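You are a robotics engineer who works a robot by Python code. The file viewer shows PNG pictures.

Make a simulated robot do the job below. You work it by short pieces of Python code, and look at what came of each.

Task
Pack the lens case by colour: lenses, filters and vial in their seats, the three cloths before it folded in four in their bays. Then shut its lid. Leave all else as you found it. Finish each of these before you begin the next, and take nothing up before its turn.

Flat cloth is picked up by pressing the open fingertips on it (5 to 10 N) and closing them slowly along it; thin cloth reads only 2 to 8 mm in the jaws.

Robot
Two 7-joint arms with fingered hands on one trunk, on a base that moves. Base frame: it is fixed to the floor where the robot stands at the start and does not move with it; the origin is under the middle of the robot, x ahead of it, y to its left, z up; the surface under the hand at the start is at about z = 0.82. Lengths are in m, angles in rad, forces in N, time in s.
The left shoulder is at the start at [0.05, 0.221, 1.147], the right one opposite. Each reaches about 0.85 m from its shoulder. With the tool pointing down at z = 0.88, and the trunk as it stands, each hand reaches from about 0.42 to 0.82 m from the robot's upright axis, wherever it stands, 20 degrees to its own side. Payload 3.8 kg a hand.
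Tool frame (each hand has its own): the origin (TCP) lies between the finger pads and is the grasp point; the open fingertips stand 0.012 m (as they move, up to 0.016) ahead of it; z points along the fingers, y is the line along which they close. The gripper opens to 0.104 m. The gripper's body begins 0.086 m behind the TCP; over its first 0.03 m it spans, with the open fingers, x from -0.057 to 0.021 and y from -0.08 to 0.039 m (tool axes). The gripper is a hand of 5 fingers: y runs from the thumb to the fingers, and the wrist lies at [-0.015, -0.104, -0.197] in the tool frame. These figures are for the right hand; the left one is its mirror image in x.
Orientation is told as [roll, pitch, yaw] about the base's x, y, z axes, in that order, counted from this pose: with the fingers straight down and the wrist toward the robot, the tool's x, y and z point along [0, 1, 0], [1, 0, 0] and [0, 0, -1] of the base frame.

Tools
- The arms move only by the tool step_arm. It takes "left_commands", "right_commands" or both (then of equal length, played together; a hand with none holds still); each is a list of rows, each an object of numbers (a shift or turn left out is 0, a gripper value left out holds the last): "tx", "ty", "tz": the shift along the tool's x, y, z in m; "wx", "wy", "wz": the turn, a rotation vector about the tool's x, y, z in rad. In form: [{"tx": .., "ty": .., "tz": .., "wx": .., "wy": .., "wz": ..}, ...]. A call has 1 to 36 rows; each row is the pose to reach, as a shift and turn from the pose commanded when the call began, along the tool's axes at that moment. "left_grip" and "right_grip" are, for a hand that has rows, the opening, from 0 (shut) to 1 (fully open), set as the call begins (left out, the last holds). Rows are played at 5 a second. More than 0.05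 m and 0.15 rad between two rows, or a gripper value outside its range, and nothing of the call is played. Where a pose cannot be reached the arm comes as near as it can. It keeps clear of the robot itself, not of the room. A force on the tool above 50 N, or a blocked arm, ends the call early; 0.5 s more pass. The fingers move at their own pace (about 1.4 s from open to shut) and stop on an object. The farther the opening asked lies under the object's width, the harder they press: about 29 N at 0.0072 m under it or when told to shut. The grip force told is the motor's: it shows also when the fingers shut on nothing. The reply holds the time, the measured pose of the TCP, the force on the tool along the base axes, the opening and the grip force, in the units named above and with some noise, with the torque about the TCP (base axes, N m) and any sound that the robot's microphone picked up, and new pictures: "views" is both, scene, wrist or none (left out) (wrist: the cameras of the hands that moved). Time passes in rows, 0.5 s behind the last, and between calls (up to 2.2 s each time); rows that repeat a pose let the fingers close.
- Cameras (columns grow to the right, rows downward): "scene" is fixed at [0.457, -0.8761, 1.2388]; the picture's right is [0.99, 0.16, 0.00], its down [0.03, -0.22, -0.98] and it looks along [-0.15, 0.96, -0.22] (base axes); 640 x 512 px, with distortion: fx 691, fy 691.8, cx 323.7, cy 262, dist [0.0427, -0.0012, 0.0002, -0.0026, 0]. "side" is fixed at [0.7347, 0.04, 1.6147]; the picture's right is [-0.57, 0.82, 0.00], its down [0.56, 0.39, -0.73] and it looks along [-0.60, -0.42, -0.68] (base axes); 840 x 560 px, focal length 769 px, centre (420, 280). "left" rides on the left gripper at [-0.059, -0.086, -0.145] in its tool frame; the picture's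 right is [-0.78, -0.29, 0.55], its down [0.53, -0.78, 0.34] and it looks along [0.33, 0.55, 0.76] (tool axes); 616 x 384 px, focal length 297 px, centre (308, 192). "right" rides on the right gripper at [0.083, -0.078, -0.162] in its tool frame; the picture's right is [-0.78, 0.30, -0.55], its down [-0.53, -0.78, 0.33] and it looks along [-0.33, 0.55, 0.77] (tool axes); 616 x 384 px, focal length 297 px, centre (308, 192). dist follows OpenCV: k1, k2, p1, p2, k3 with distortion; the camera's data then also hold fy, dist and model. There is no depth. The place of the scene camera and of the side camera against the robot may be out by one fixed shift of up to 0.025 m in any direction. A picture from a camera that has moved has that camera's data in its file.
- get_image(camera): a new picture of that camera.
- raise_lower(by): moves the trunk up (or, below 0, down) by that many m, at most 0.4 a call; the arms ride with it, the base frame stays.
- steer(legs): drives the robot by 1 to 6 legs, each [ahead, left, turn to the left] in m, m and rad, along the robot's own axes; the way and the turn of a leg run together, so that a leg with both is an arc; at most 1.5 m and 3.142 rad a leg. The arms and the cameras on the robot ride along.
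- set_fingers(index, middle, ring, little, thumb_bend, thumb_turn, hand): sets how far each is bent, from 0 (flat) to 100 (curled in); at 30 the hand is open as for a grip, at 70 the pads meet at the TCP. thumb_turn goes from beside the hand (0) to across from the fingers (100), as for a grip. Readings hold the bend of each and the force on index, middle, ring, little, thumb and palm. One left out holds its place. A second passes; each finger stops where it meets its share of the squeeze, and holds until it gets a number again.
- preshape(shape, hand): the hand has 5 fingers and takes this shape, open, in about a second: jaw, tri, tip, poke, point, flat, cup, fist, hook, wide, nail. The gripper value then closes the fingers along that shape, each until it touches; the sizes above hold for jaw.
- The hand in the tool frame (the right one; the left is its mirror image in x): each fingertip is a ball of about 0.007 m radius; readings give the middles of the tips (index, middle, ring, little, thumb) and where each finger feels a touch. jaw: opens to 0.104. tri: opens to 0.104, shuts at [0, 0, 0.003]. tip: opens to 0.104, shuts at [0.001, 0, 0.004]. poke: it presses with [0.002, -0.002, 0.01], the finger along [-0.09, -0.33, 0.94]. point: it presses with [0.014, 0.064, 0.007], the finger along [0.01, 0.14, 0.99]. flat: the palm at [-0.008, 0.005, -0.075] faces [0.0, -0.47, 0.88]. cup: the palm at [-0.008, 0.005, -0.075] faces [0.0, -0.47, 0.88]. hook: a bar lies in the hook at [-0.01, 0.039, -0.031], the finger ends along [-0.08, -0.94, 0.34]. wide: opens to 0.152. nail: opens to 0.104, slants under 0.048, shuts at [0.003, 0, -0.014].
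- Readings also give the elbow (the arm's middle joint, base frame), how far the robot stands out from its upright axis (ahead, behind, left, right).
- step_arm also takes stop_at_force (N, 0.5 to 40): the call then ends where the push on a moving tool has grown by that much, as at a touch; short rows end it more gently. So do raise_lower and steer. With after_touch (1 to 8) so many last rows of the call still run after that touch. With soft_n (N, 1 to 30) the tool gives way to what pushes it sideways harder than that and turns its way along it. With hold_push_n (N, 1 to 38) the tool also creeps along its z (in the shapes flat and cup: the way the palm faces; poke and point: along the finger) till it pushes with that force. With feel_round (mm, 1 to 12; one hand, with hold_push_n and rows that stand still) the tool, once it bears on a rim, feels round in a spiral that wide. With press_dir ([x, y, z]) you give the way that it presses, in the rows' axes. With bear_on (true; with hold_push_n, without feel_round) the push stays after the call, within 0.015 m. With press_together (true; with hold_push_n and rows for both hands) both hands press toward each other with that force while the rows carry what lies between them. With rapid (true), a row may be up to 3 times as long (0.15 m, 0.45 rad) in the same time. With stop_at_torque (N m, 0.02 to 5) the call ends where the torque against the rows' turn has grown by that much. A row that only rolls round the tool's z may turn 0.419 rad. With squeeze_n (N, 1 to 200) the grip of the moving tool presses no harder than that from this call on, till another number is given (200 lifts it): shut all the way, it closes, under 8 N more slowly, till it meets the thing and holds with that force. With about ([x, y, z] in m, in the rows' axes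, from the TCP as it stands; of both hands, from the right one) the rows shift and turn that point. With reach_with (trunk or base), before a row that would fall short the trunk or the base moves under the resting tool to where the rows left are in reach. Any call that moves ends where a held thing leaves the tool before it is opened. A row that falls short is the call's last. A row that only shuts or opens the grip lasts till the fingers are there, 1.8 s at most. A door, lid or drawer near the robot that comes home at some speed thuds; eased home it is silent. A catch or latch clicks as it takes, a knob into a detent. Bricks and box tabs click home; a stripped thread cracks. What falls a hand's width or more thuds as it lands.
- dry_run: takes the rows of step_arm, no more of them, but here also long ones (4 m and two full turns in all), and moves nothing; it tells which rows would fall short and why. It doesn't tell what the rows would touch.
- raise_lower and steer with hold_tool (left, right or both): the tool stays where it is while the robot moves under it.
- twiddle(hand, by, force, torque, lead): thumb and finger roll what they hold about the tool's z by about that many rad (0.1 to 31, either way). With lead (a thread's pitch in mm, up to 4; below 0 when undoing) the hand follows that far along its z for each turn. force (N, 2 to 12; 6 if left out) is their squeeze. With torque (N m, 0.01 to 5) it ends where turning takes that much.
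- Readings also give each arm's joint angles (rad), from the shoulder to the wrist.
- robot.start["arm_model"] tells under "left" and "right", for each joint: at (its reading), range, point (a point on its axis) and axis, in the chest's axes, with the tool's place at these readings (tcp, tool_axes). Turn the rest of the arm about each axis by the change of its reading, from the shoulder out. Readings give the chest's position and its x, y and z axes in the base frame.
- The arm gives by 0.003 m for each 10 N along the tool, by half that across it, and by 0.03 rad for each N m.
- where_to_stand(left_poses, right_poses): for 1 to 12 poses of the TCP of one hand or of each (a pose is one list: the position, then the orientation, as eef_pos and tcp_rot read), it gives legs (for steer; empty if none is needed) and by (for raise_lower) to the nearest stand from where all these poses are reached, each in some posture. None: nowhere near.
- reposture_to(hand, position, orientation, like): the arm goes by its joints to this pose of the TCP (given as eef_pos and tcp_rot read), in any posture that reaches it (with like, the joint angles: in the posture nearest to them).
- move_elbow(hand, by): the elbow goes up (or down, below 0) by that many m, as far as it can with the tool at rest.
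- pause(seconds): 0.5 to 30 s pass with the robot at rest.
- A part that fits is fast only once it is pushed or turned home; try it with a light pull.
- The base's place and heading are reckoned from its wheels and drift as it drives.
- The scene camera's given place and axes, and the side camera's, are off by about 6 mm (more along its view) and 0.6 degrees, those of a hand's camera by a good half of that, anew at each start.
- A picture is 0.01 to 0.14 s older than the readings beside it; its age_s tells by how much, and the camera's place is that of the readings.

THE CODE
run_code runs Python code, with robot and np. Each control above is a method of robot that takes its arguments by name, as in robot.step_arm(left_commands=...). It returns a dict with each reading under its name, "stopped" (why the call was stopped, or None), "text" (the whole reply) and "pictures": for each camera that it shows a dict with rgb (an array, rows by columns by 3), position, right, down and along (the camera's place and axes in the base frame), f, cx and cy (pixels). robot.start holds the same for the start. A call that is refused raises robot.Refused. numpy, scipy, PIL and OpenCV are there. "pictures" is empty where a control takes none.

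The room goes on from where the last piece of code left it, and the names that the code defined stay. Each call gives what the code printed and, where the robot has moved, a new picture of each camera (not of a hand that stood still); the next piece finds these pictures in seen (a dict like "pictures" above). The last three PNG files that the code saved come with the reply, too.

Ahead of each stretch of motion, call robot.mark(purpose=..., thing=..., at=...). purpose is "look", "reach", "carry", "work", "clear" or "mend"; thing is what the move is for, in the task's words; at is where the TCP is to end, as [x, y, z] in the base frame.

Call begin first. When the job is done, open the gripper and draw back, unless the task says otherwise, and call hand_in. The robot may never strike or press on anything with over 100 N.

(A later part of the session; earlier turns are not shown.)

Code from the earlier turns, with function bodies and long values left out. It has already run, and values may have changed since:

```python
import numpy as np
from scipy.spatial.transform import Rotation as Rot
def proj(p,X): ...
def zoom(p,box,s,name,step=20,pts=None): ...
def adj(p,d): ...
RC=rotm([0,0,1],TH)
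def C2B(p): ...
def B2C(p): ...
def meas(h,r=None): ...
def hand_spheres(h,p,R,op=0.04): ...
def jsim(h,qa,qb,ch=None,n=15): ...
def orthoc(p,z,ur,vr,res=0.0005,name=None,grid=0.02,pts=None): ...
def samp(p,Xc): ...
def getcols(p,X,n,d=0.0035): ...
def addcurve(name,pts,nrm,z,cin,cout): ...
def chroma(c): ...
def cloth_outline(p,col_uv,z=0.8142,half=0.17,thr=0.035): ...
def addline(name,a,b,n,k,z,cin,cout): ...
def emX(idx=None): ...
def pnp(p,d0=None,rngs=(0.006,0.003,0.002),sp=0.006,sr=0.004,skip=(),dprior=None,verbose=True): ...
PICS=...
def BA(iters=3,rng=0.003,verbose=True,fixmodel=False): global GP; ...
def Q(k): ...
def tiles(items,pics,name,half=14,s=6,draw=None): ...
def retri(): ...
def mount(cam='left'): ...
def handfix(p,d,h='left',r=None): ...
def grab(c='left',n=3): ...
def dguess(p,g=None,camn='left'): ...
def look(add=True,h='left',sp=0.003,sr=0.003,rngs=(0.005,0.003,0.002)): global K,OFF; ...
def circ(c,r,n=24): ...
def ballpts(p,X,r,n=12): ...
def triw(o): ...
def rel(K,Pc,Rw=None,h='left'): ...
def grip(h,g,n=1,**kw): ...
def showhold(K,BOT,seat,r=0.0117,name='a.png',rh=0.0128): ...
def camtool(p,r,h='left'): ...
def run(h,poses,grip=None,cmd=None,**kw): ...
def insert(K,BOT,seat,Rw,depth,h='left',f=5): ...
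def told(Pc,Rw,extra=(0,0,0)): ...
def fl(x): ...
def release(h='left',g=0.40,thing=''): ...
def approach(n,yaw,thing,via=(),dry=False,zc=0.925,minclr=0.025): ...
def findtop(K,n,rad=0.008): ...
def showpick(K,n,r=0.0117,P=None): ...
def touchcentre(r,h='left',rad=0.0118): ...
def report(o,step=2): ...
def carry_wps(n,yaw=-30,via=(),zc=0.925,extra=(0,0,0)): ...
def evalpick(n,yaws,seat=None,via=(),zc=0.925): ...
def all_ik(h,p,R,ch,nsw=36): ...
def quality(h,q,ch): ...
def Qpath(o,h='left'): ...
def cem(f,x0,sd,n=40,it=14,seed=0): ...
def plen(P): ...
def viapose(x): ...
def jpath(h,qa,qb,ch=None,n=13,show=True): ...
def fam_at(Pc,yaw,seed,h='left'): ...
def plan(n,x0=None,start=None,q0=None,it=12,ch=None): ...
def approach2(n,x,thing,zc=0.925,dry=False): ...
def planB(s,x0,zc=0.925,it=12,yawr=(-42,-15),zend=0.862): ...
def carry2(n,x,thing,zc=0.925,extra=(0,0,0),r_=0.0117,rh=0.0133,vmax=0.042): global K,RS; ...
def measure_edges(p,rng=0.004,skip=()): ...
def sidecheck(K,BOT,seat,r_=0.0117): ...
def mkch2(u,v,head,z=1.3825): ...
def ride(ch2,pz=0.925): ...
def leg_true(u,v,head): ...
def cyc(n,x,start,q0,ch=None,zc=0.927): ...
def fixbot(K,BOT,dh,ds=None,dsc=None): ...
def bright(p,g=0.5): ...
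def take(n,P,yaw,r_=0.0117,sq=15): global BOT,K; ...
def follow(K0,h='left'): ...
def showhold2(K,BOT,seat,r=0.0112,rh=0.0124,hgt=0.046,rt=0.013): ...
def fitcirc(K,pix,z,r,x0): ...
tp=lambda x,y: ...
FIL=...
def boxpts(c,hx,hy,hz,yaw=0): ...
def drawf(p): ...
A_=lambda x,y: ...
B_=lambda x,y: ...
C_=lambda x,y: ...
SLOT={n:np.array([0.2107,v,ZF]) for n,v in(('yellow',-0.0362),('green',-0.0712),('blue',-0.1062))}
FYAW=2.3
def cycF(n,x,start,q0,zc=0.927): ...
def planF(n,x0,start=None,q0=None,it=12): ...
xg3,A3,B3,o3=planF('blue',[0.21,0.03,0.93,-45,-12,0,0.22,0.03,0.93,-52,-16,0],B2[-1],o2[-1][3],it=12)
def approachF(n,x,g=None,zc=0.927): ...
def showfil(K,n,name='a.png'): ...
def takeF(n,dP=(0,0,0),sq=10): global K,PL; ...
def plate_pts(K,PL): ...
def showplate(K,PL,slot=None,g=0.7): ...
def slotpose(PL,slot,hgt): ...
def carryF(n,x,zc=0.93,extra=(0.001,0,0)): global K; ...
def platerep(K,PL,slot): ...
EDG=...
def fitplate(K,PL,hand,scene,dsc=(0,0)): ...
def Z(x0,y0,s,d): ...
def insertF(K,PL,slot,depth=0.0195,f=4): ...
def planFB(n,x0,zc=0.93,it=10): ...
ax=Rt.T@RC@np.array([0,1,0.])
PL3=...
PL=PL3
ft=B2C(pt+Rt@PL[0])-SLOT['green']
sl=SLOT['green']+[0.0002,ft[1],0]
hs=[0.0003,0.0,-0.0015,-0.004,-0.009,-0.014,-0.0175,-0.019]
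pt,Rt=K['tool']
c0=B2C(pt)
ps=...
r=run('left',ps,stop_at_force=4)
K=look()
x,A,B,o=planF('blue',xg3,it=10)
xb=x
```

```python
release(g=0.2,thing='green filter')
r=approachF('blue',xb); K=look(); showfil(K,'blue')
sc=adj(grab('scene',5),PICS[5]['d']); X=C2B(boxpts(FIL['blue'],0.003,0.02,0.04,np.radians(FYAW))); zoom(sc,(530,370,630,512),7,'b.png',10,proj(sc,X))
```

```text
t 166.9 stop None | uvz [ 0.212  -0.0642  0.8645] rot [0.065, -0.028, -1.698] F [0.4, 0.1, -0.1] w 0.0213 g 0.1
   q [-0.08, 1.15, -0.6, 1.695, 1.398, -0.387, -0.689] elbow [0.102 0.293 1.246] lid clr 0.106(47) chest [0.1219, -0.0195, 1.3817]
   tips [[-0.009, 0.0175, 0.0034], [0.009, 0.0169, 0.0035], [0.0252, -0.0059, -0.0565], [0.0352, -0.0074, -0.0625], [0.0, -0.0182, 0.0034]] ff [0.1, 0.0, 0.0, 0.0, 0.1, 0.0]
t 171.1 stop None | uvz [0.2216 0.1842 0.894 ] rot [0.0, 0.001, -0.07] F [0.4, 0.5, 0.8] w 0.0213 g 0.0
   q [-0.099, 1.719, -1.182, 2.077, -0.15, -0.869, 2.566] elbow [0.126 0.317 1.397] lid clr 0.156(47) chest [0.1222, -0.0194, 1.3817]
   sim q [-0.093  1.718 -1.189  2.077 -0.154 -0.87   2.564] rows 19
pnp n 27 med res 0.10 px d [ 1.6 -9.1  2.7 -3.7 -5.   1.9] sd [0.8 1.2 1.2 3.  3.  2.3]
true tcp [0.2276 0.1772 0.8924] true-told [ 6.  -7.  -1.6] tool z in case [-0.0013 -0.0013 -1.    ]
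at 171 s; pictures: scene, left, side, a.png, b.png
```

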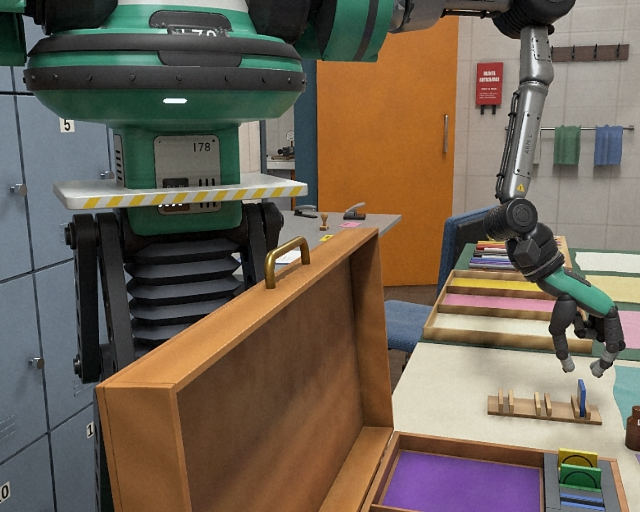

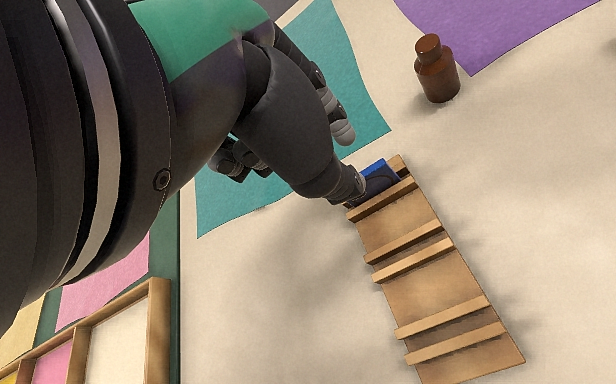

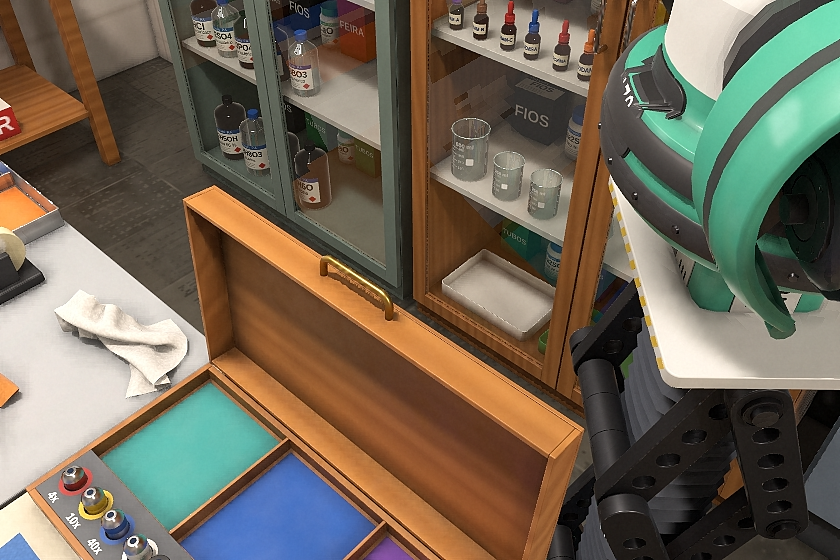

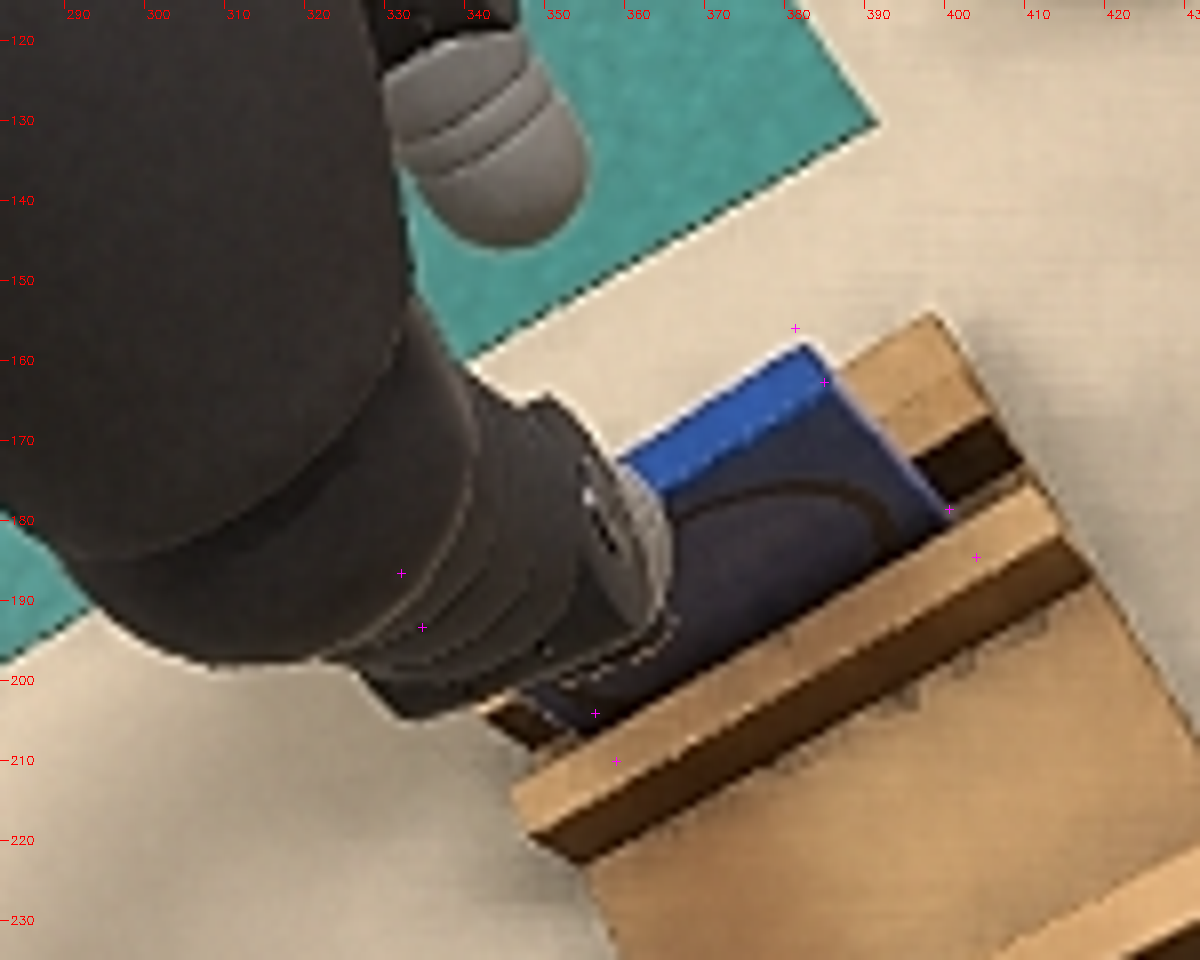

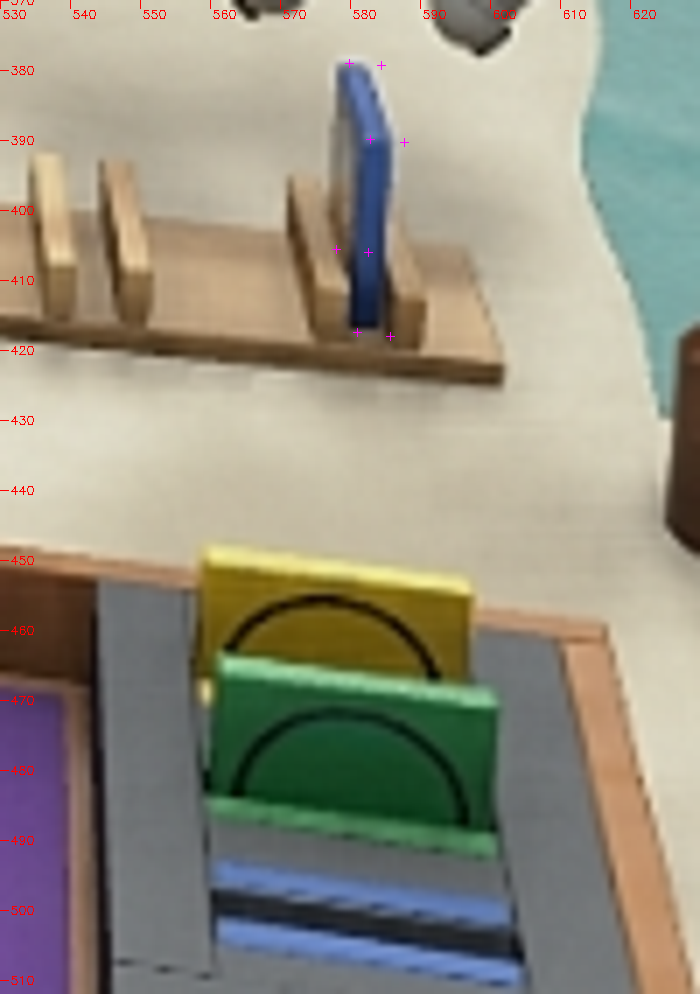

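```python
r=takeF('blue',(-0.0015,-0.0002,0.0003)); print(r['left_finger forces'],r['left_width'])
showplate(K,PL)
xB=planFB('blue',xb[6:])
```

```text
t 172.3 stop None | uvz [0.2218 0.1833 0.8604] rot [0.0, 0.002, -0.078] F [0.4, 0.1, 1.0] w 0.0213 g 0.1
   q [-0.105, 1.6, -1.18, 1.965, -0.183, -0.862, 2.543] elbow [0.123 0.318 1.362] lid clr 0.153(47) chest [0.122, -0.0195, 1.3817]
   sim q [-0.106  1.597 -1.181  1.965 -0.189 -0.866  2.541] rows 4
t 173.6 stop None | uvz [0.2218 0.1832 0.8607] rot [0.0, 0.002, -0.077] F [0.6, 0.3, 0.8] w 0.0042 g 9.9
   q [-0.105, 1.602, -1.18, 1.967, -0.183, -0.864, 2.543] elbow [0.123 0.318 1.363] lid clr 0.153(47) chest [0.122, -0.0195, 1.3817]
   tips [[-0.01, 0.006, 0.0043], [0.0092, 0.0073, 0.0039], [0.0243, -0.0068, -0.0563], [0.0362, -0.0075, -0.0628], [0.0004, -0.0113, 0.0029]] ff [2.8, 1.9, 0.0, 0.0, 4.7, 0.1]
foot in tool [ 0.1 -0.4 35.5] [[-0.0089, 0.0002, 0.0042], [0.0081, 0.0006, 0.0033], None, None, [-0.0008, -0.0053, 0.0019]]
[2.8, 1.9, 0.0, 0.0, 4.7, 0.1] 0.0042
cost 1.24 [0.23, -0.01, 0.91, -43.01, -4.28, -1.34] {'clr': 2.28, 'q6': 0.87, 'lim': 1.75, 'elb': 4.9, 'dq': 1.0, 'err': 1.5} rows 18 end q [ 0.28  1.14 -0.97  1.62  1.44 -0.4  -0.57]
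at 174 s; pictures: scene, left, side, a.png, b.png
```

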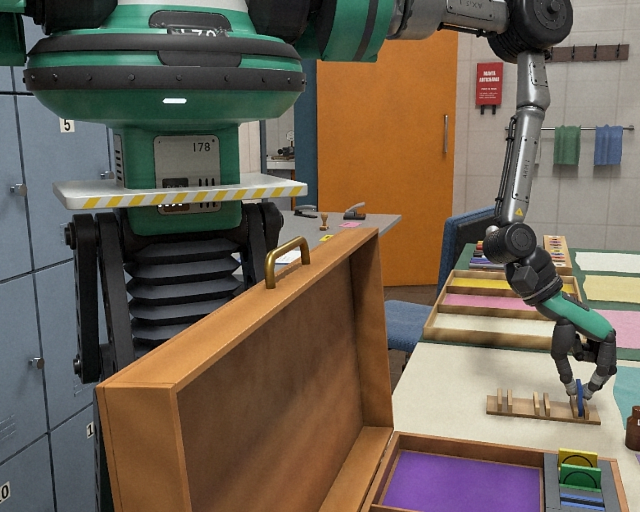

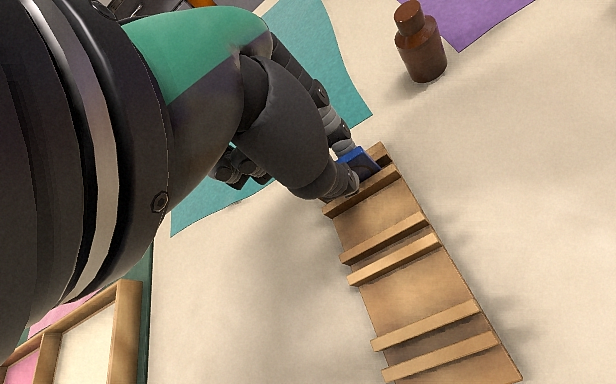

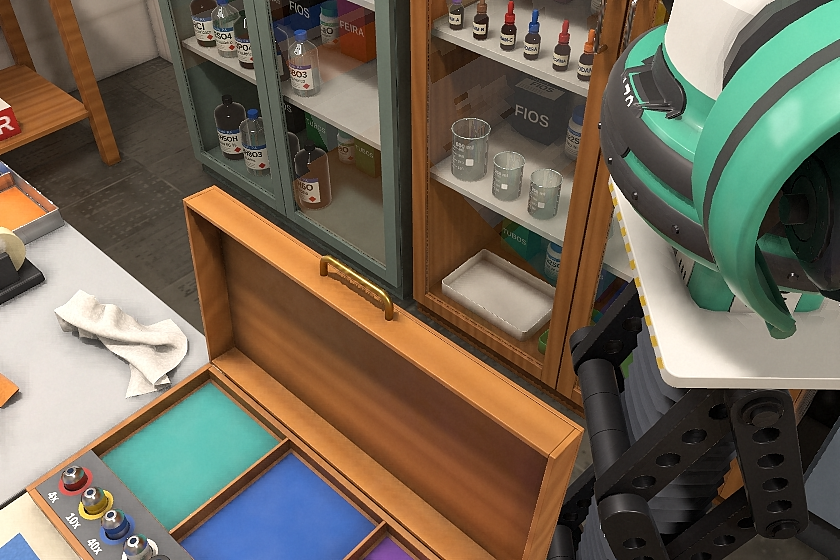

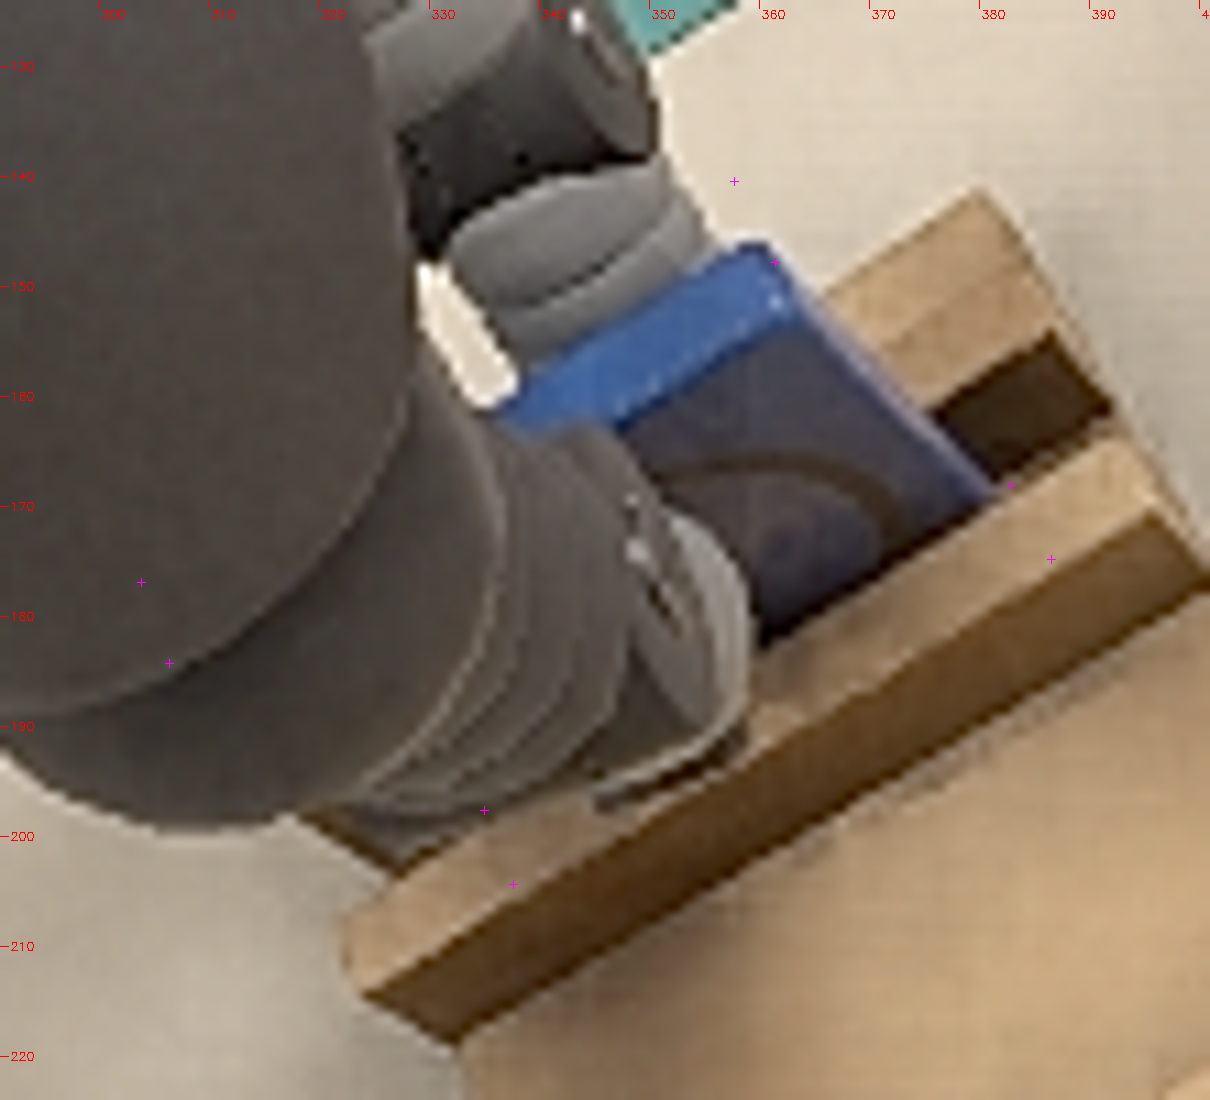

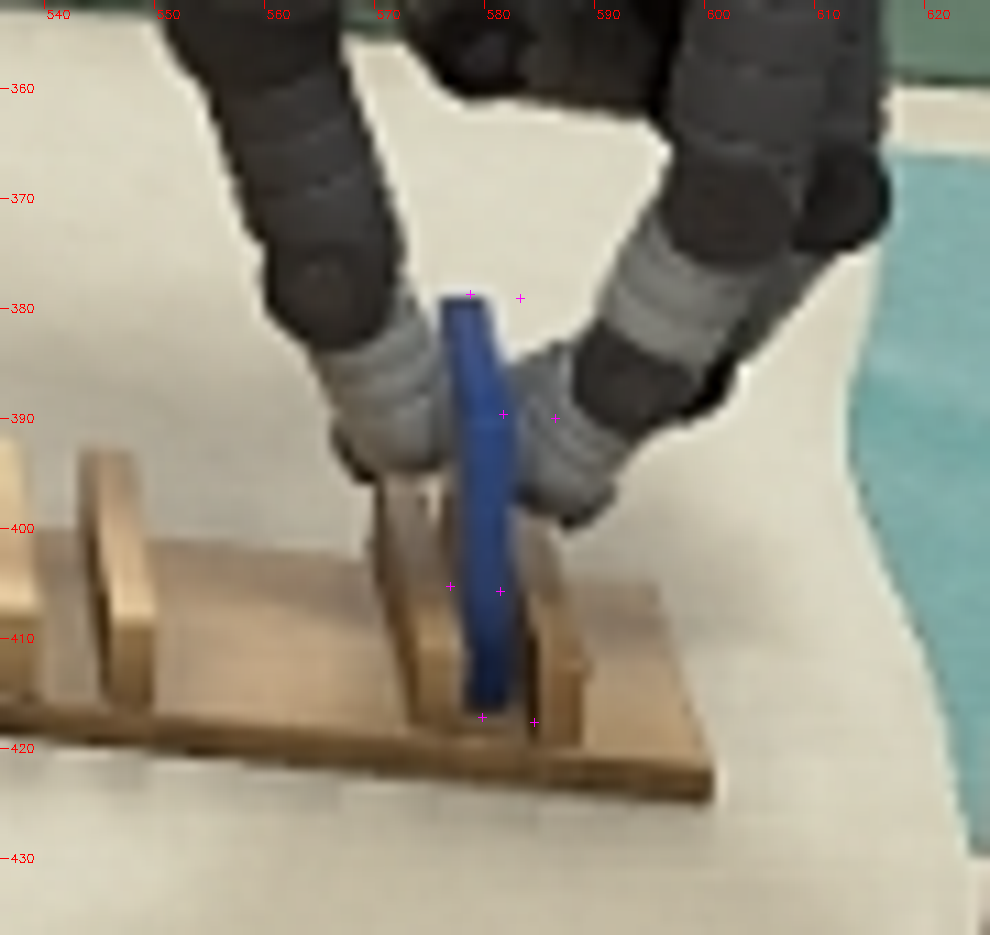

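```python
PL=(PL[0]+np.array([0,-0.002,-0.0005]),PL[1])
xB[2]=0.925
r=carryF('blue',xB,extra=(-0.0005,0.0005,-0.002)); print(EDG)
```

```text
t 177.7 stop None | uvz [ 0.2118 -0.0997  0.8944] rot [0.0, 0.003, -1.675] F [0.3, 0.4, 0.4] w 0.0024 g 9.6
   q [0.311, 1.216, -0.963, 1.721, 1.381, -0.429, -0.447] elbow [0.134 0.267 1.269] lid clr 0.114(47) chest [0.122, -0.0195, 1.3818]
   sim q [ 0.291  1.21  -0.938  1.719  1.387 -0.439 -0.464] rows 18
pnp n 117 med res 0.11 px d [-1.8 -6.2  2.7 -2.2  9.  -7.5] sd [0.5 0.3 0.3 1.1 1.8 0.6]
true tcp [ 0.2108 -0.1101  0.8922] true-told [ -1.  -10.4  -2.2] tool z in case [-0.0066  0.0053 -1.    ]
[[-0.0079, 0.0009, 0.0039], [0.0088, 0.0015, 0.0031], None, None, [0.0005, -0.0052, 0.0032]] [4.7, 3.6, 0.0, 0.0, 8.3, 0.1]
foot-slot mm [-0.  -1.3  9.1] plate rotvec (u,v,z) deg [0.2 0.3 0.2]
{'top_far': ((1, -1, 1), (1, 1, 1)), 'top_near': ((-1, -1, 1), (-1, 1, 1)), 'bot_near': ((-1, -1, 0), (-1, 1, 0)), 'bot_far': ((1, -1, 0), (1, 1, 0)), 'r_near': ((-1, -1, 0), (-1, -1, 1)), 'r_far': ((1, -1, 0), (1, -1, 1)), 'l_near': ((-1, 1, 0), (-1, 1, 1)), 'l_far': ((1, 1, 0), (1, 1, 1))}
at 178 s; pictures: scene, left, side, a.png, b.png
```

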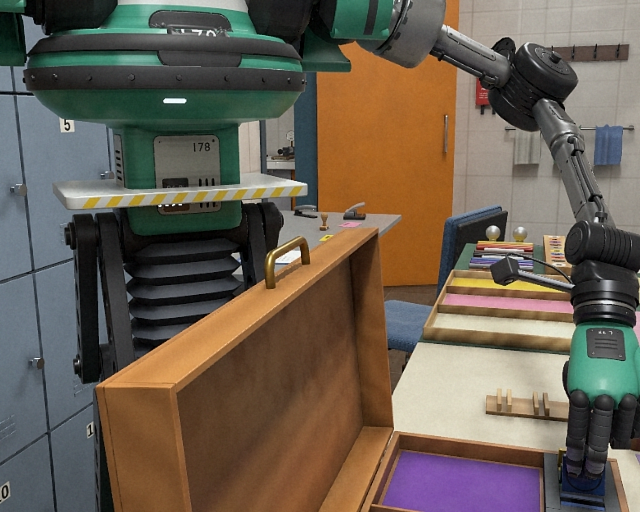

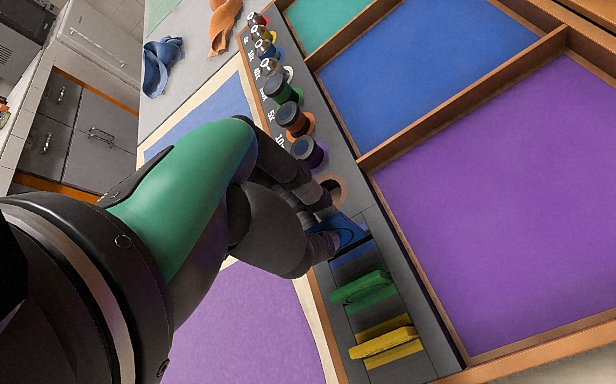

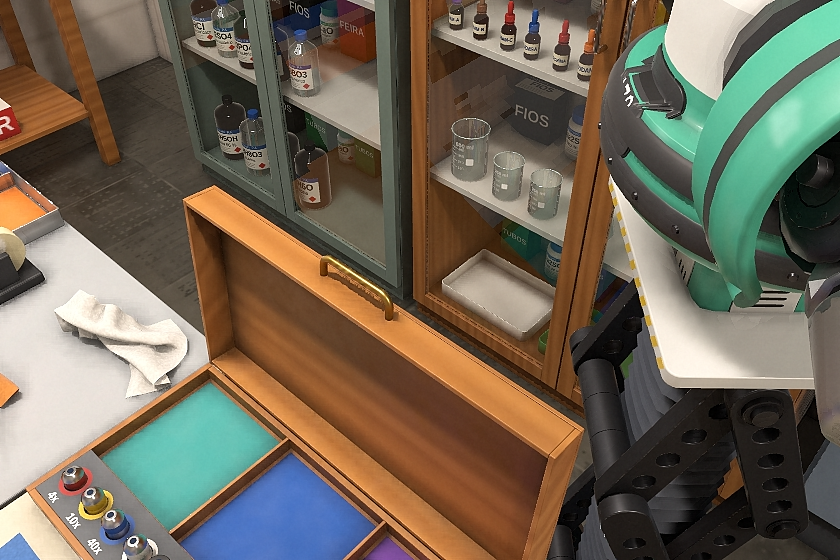

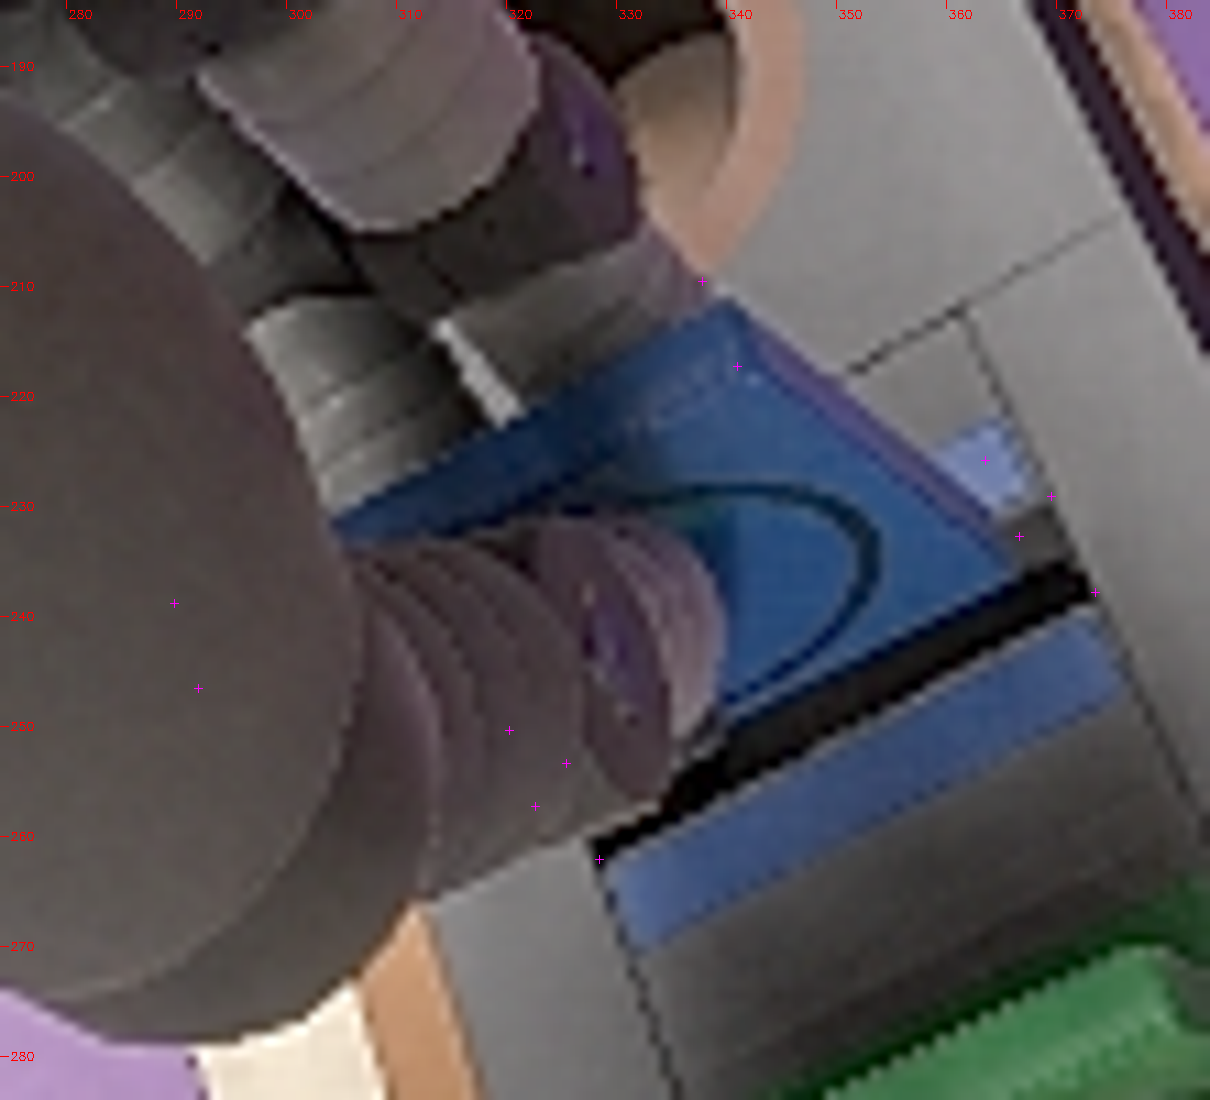

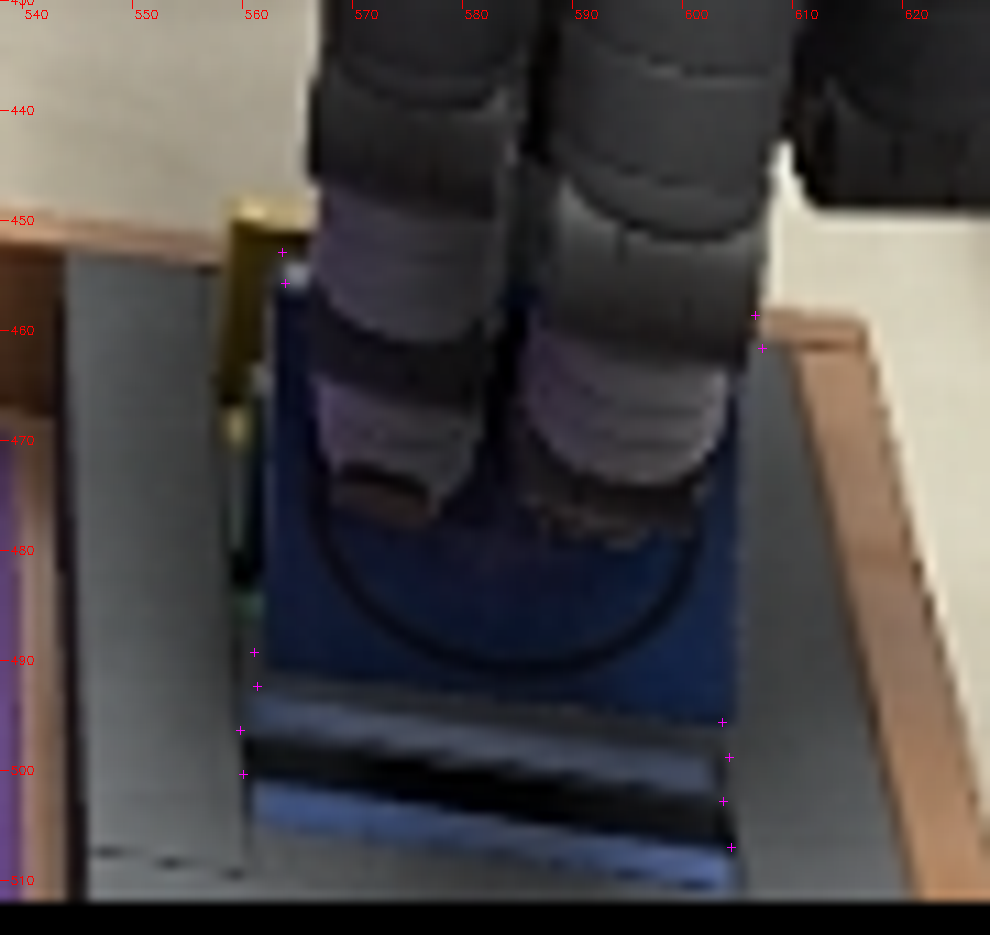

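```python
PL2=fitplate(K,PL,Z(274,184,11,{'top_far':[(715,300),(500,427),(340,518)],'bot_near':[(1010,572),(850,655),(730,720)],'r_far':[(760,318),(990,507)],'r_near':[(775,372),(1000,553)]}),Z(538,430,11,{'r_near':[(277,300),(269,500),(264,655)],'l_far':[(745,400),(740,550),(736,705)],'bot_far':[(280,673),(500,697),(720,724)]}),(0.1,0.4))
platerep(K,PL2,SLOT['blue']); print(np.round(PL2[0]*1e3,1)); showplate(K,PL2,SLOT['blue'])
```

```text
res px [-0.1 -0.3 -0.1  0.   0.2  0.2 -0.1 -0.7  1.   0.1  0.9  0.3 -0.  -0.
 -0.2 -0.3 -0.5 -0.2  0.3] shift [ 0.9 -2.3 -1.5] rot [ 0.6  3.1 -0.6] sd [0.2 0.2 0.2 0.4 0.3 0.6]
foot-slot mm [ 0.8  1.  10.6] plate rotvec (u,v,z) deg [ 0.8 -2.8  0.8]
[ 1.  -4.7 33.6]
at 178 s; pictures: a.png, b.png
```

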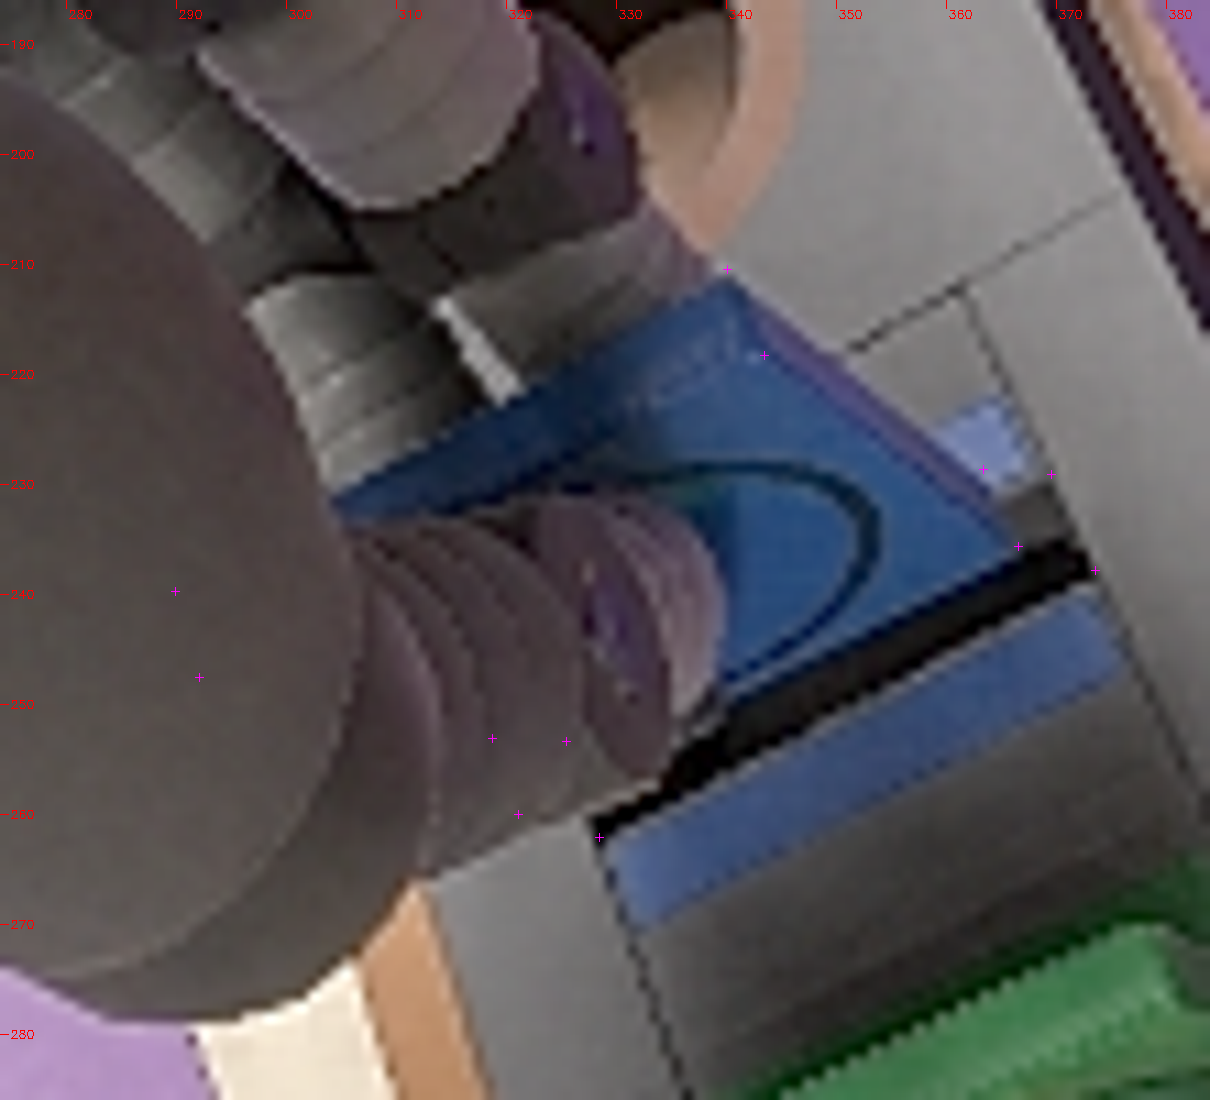

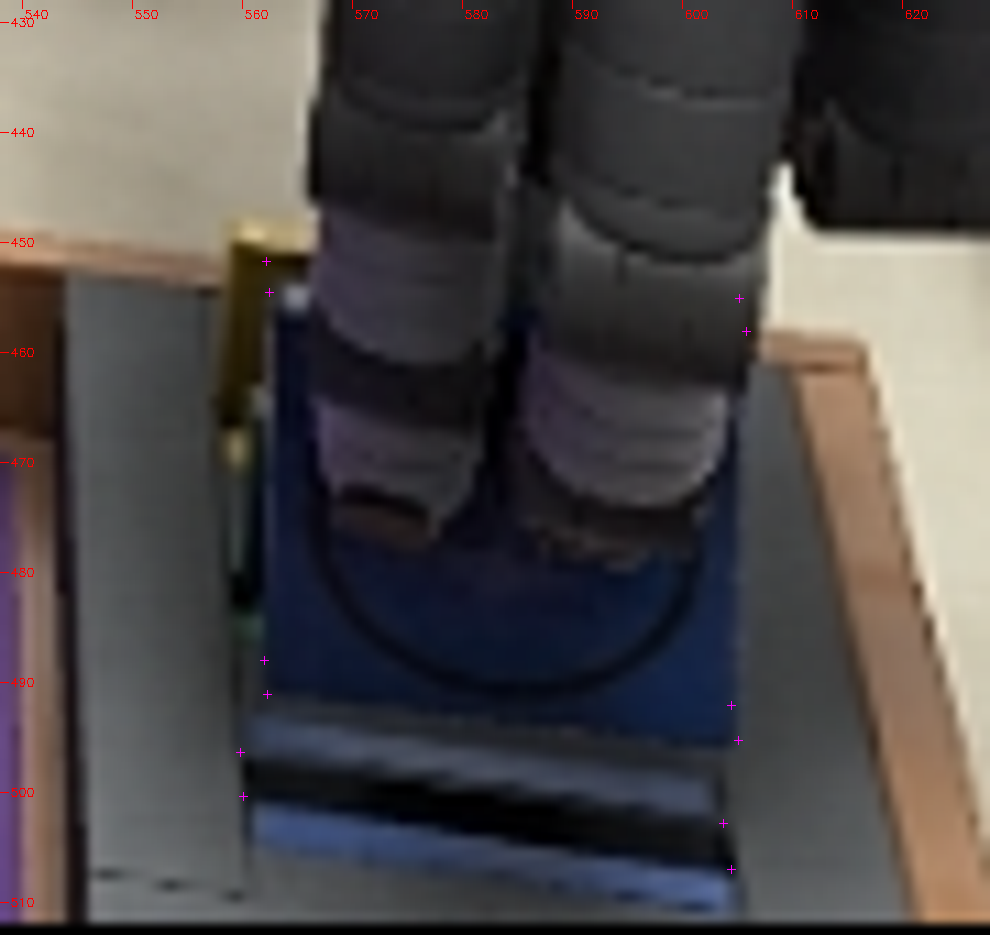

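```python
PL=PL2; sl=SLOT['blue']+[0,0.0004,0]
run('left',[rel(K,*slotpose(PL,sl,a)) for a in (0.007,0.0035,0.0022)])
K=look(); platerep(K,PL,sl)
pt,Rt=K['tool']; e=B2C(pt+Rt@PL[0])-sl
c0=B2C(pt)
ps=[rel(K,c0+[-e[0],-e[1],-e[2]+a],Rt) for a in (0.001,0.0,-0.0013,-0.003,-0.006,-0.011,-0.0155,-0.0185,-0.0195)]
r=run('left',ps,stop_at_force=4); print(r['stopped'],r['left_contact_force'],r['left_touch'],r['left_finger forces'])
K=look(); platerep(K,PL,SLOT['blue']); showplate(K,PL,SLOT['blue'])
```

```text
t 178.6 stop None | uvz [ 0.2128 -0.1001  0.8865] rot [-0.051, -0.01, -1.689] F [0.2, 0.1, -0.2] w 0.0024 g 10.1
   q [0.307, 1.185, -0.948, 1.649, 1.578, -0.454, -0.642] elbow [0.132 0.263 1.261] lid clr 0.125(47) chest [0.1218, -0.0196, 1.3818]
pnp n 109 med res 0.10 px d [-1.8 -6.3  3.  -1.9  9.6 -8. ] sd [0.5 0.2 0.3 1.1 1.9 0.6]
true tcp [ 0.2115 -0.1106  0.8846] true-told [ -1.4 -10.6  -1.9] tool z in case [-0.0579 -0.0078 -0.9983]
foot-slot mm [-0.2 -0.5  3. ] plate rotvec (u,v,z) deg [ 0.   0.1 -0.1]
t 180.7 stop None | uvz [ 0.2129 -0.0999  0.8649] rot [-0.051, -0.01, -1.688] F [-0.2, 0.1, 0.6] w 0.0028 g 10.0
   q [0.293, 1.129, -0.949, 1.58, 1.6, -0.442, -0.709] elbow [0.128 0.255 1.247] lid clr 0.122(47) chest [0.1219, -0.0195, 1.3818]
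None [-0.2, 0.1, 0.6] [[-0.0074, 0.0003, 0.0036], [0.009, 0.0013, 0.0015], None, None, [-0.0002, -0.0052, 0.0037]] [5.8, 3.0, 0.1, 0.0, 9.2, 0.0]
pnp n 99 med res 0.08 px d [-1.9 -6.5  3.3 -1.7  8.9 -9. ] sd [0.4 0.2 0.3 1.1 1.7 0.6]
true tcp [ 0.2115 -0.1107  0.8633] true-told [ -1.4 -10.8  -1.6] tool z in case [-0.0573 -0.0075 -0.9983]
foot-slot mm [ -0.1  -0.1 -18.3] plate rotvec (u,v,z) deg [ 0.1  0.1 -0.1]
at 181 s; pictures: scene, left, side, a.png, b.png
```

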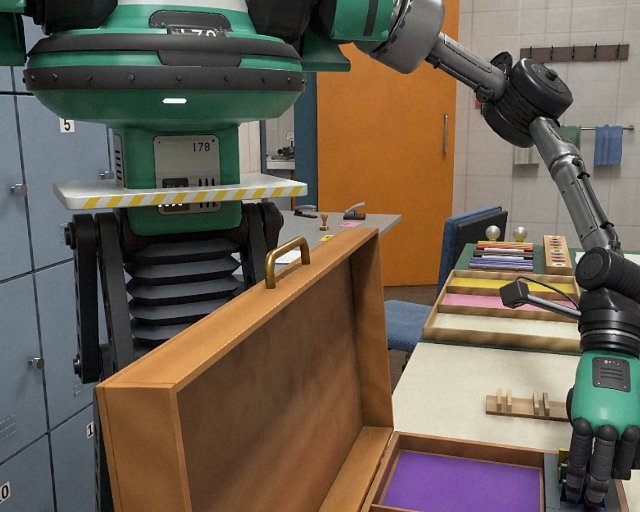

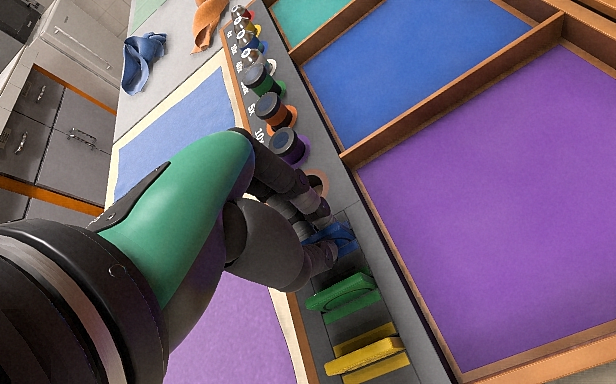

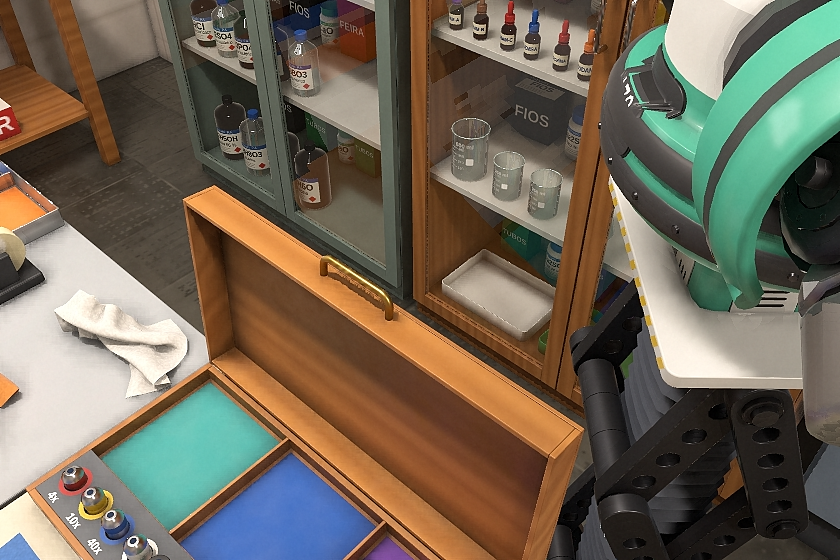

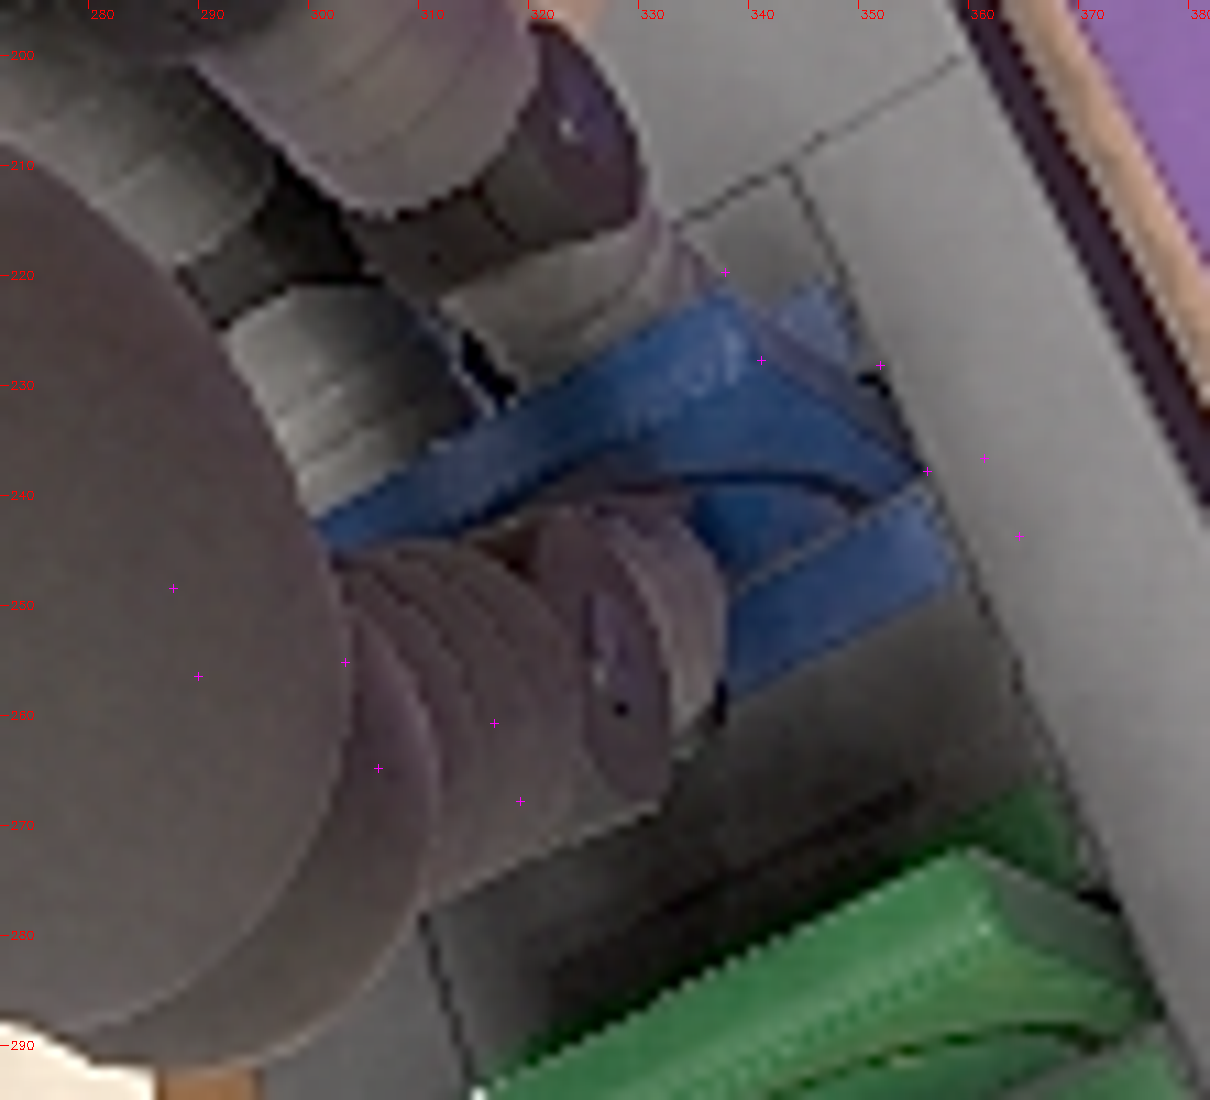

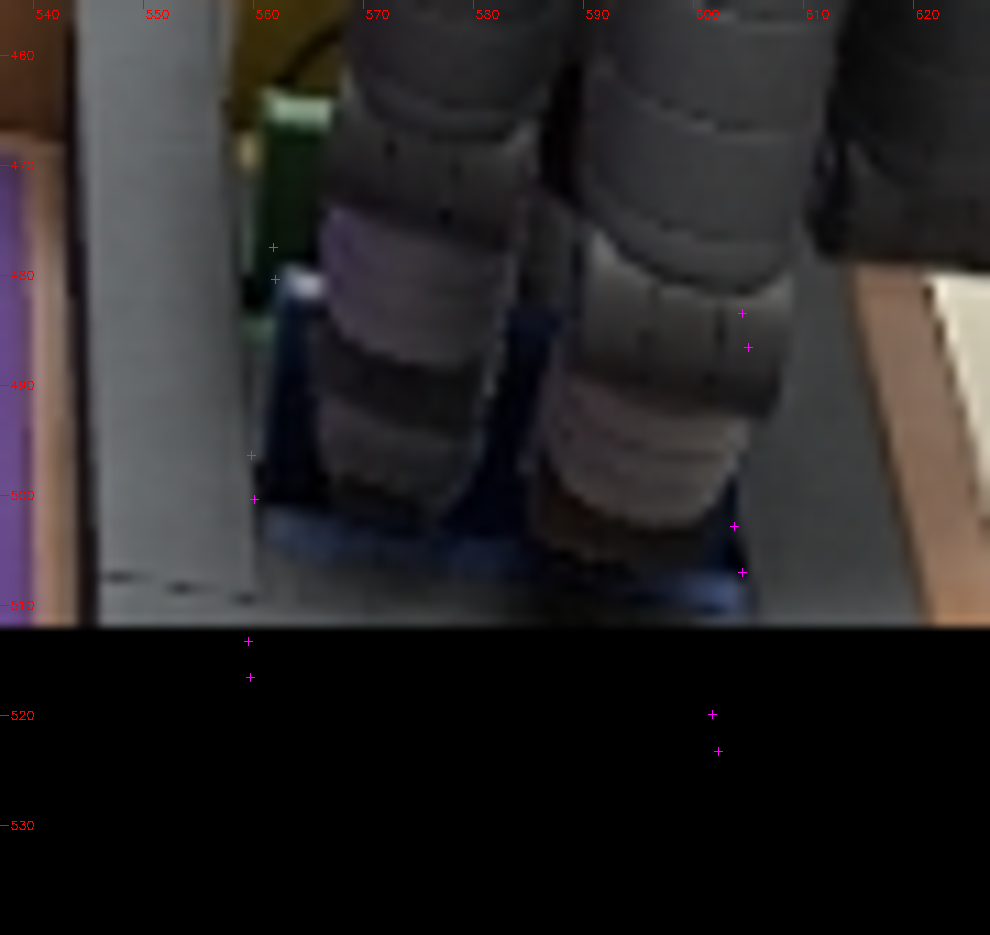

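```python
best=[]
for x0 in ([-55,-30, 0.25,-0.02,0.93,-70,0,0, 0.25,-0.03,0.93,-42,0,0],[-30,-30, 0.25,0.0,0.93,-55,-12,0, 0.25,-0.03,0.93,-30,-5,0]):
    best.append(plan('brown',x0))
```

```text
brown cost 1.74 [-26.37, -25.2, 0.26, -0.03, 0.9, -58.56, -9.82, 6.41, 0.26, -0.03, 0.93, -27.02, 0.35, 0.58] {'clr': 1.86, 'q6': 1.0, 'lim': 3.47, 'elb': 4.88, 'dq': 1.02, 'err': 1.49} len 0.87 rows 15 12 minclr row 26 sph 27
  pick q [ 0.1   1.5  -1.18  1.75 -0.27 -0.48  2.12] end q [ 0.34  0.88 -1.02  1.73  0.09 -1.05  1.48] [0.11 0.21 1.19] end clr 0.084
brown cost 1.75 [-24.55, -24.56, 0.27, -0.01, 0.91, -59.04, -12.27, 6.33, 0.25, -0.05, 0.92, -24.61, -0.47, -0.19] {'clr': 1.85, 'q6': 1.0, 'lim': 3.47, 'elb': 4.88, 'dq': 1.03, 'err': 1.49} len 0.87 rows 15 12 minclr row 26 sph 27
  pick q [ 0.15  1.5  -1.22  1.76 -0.24 -0.51  2.12] end q [ 0.37  0.89 -1.07  1.73  0.1  -1.06  1.52] [0.12 0.21 1.2 ] end clr 0.083
at 181 s; pictures: none, as the robot has not moved
```

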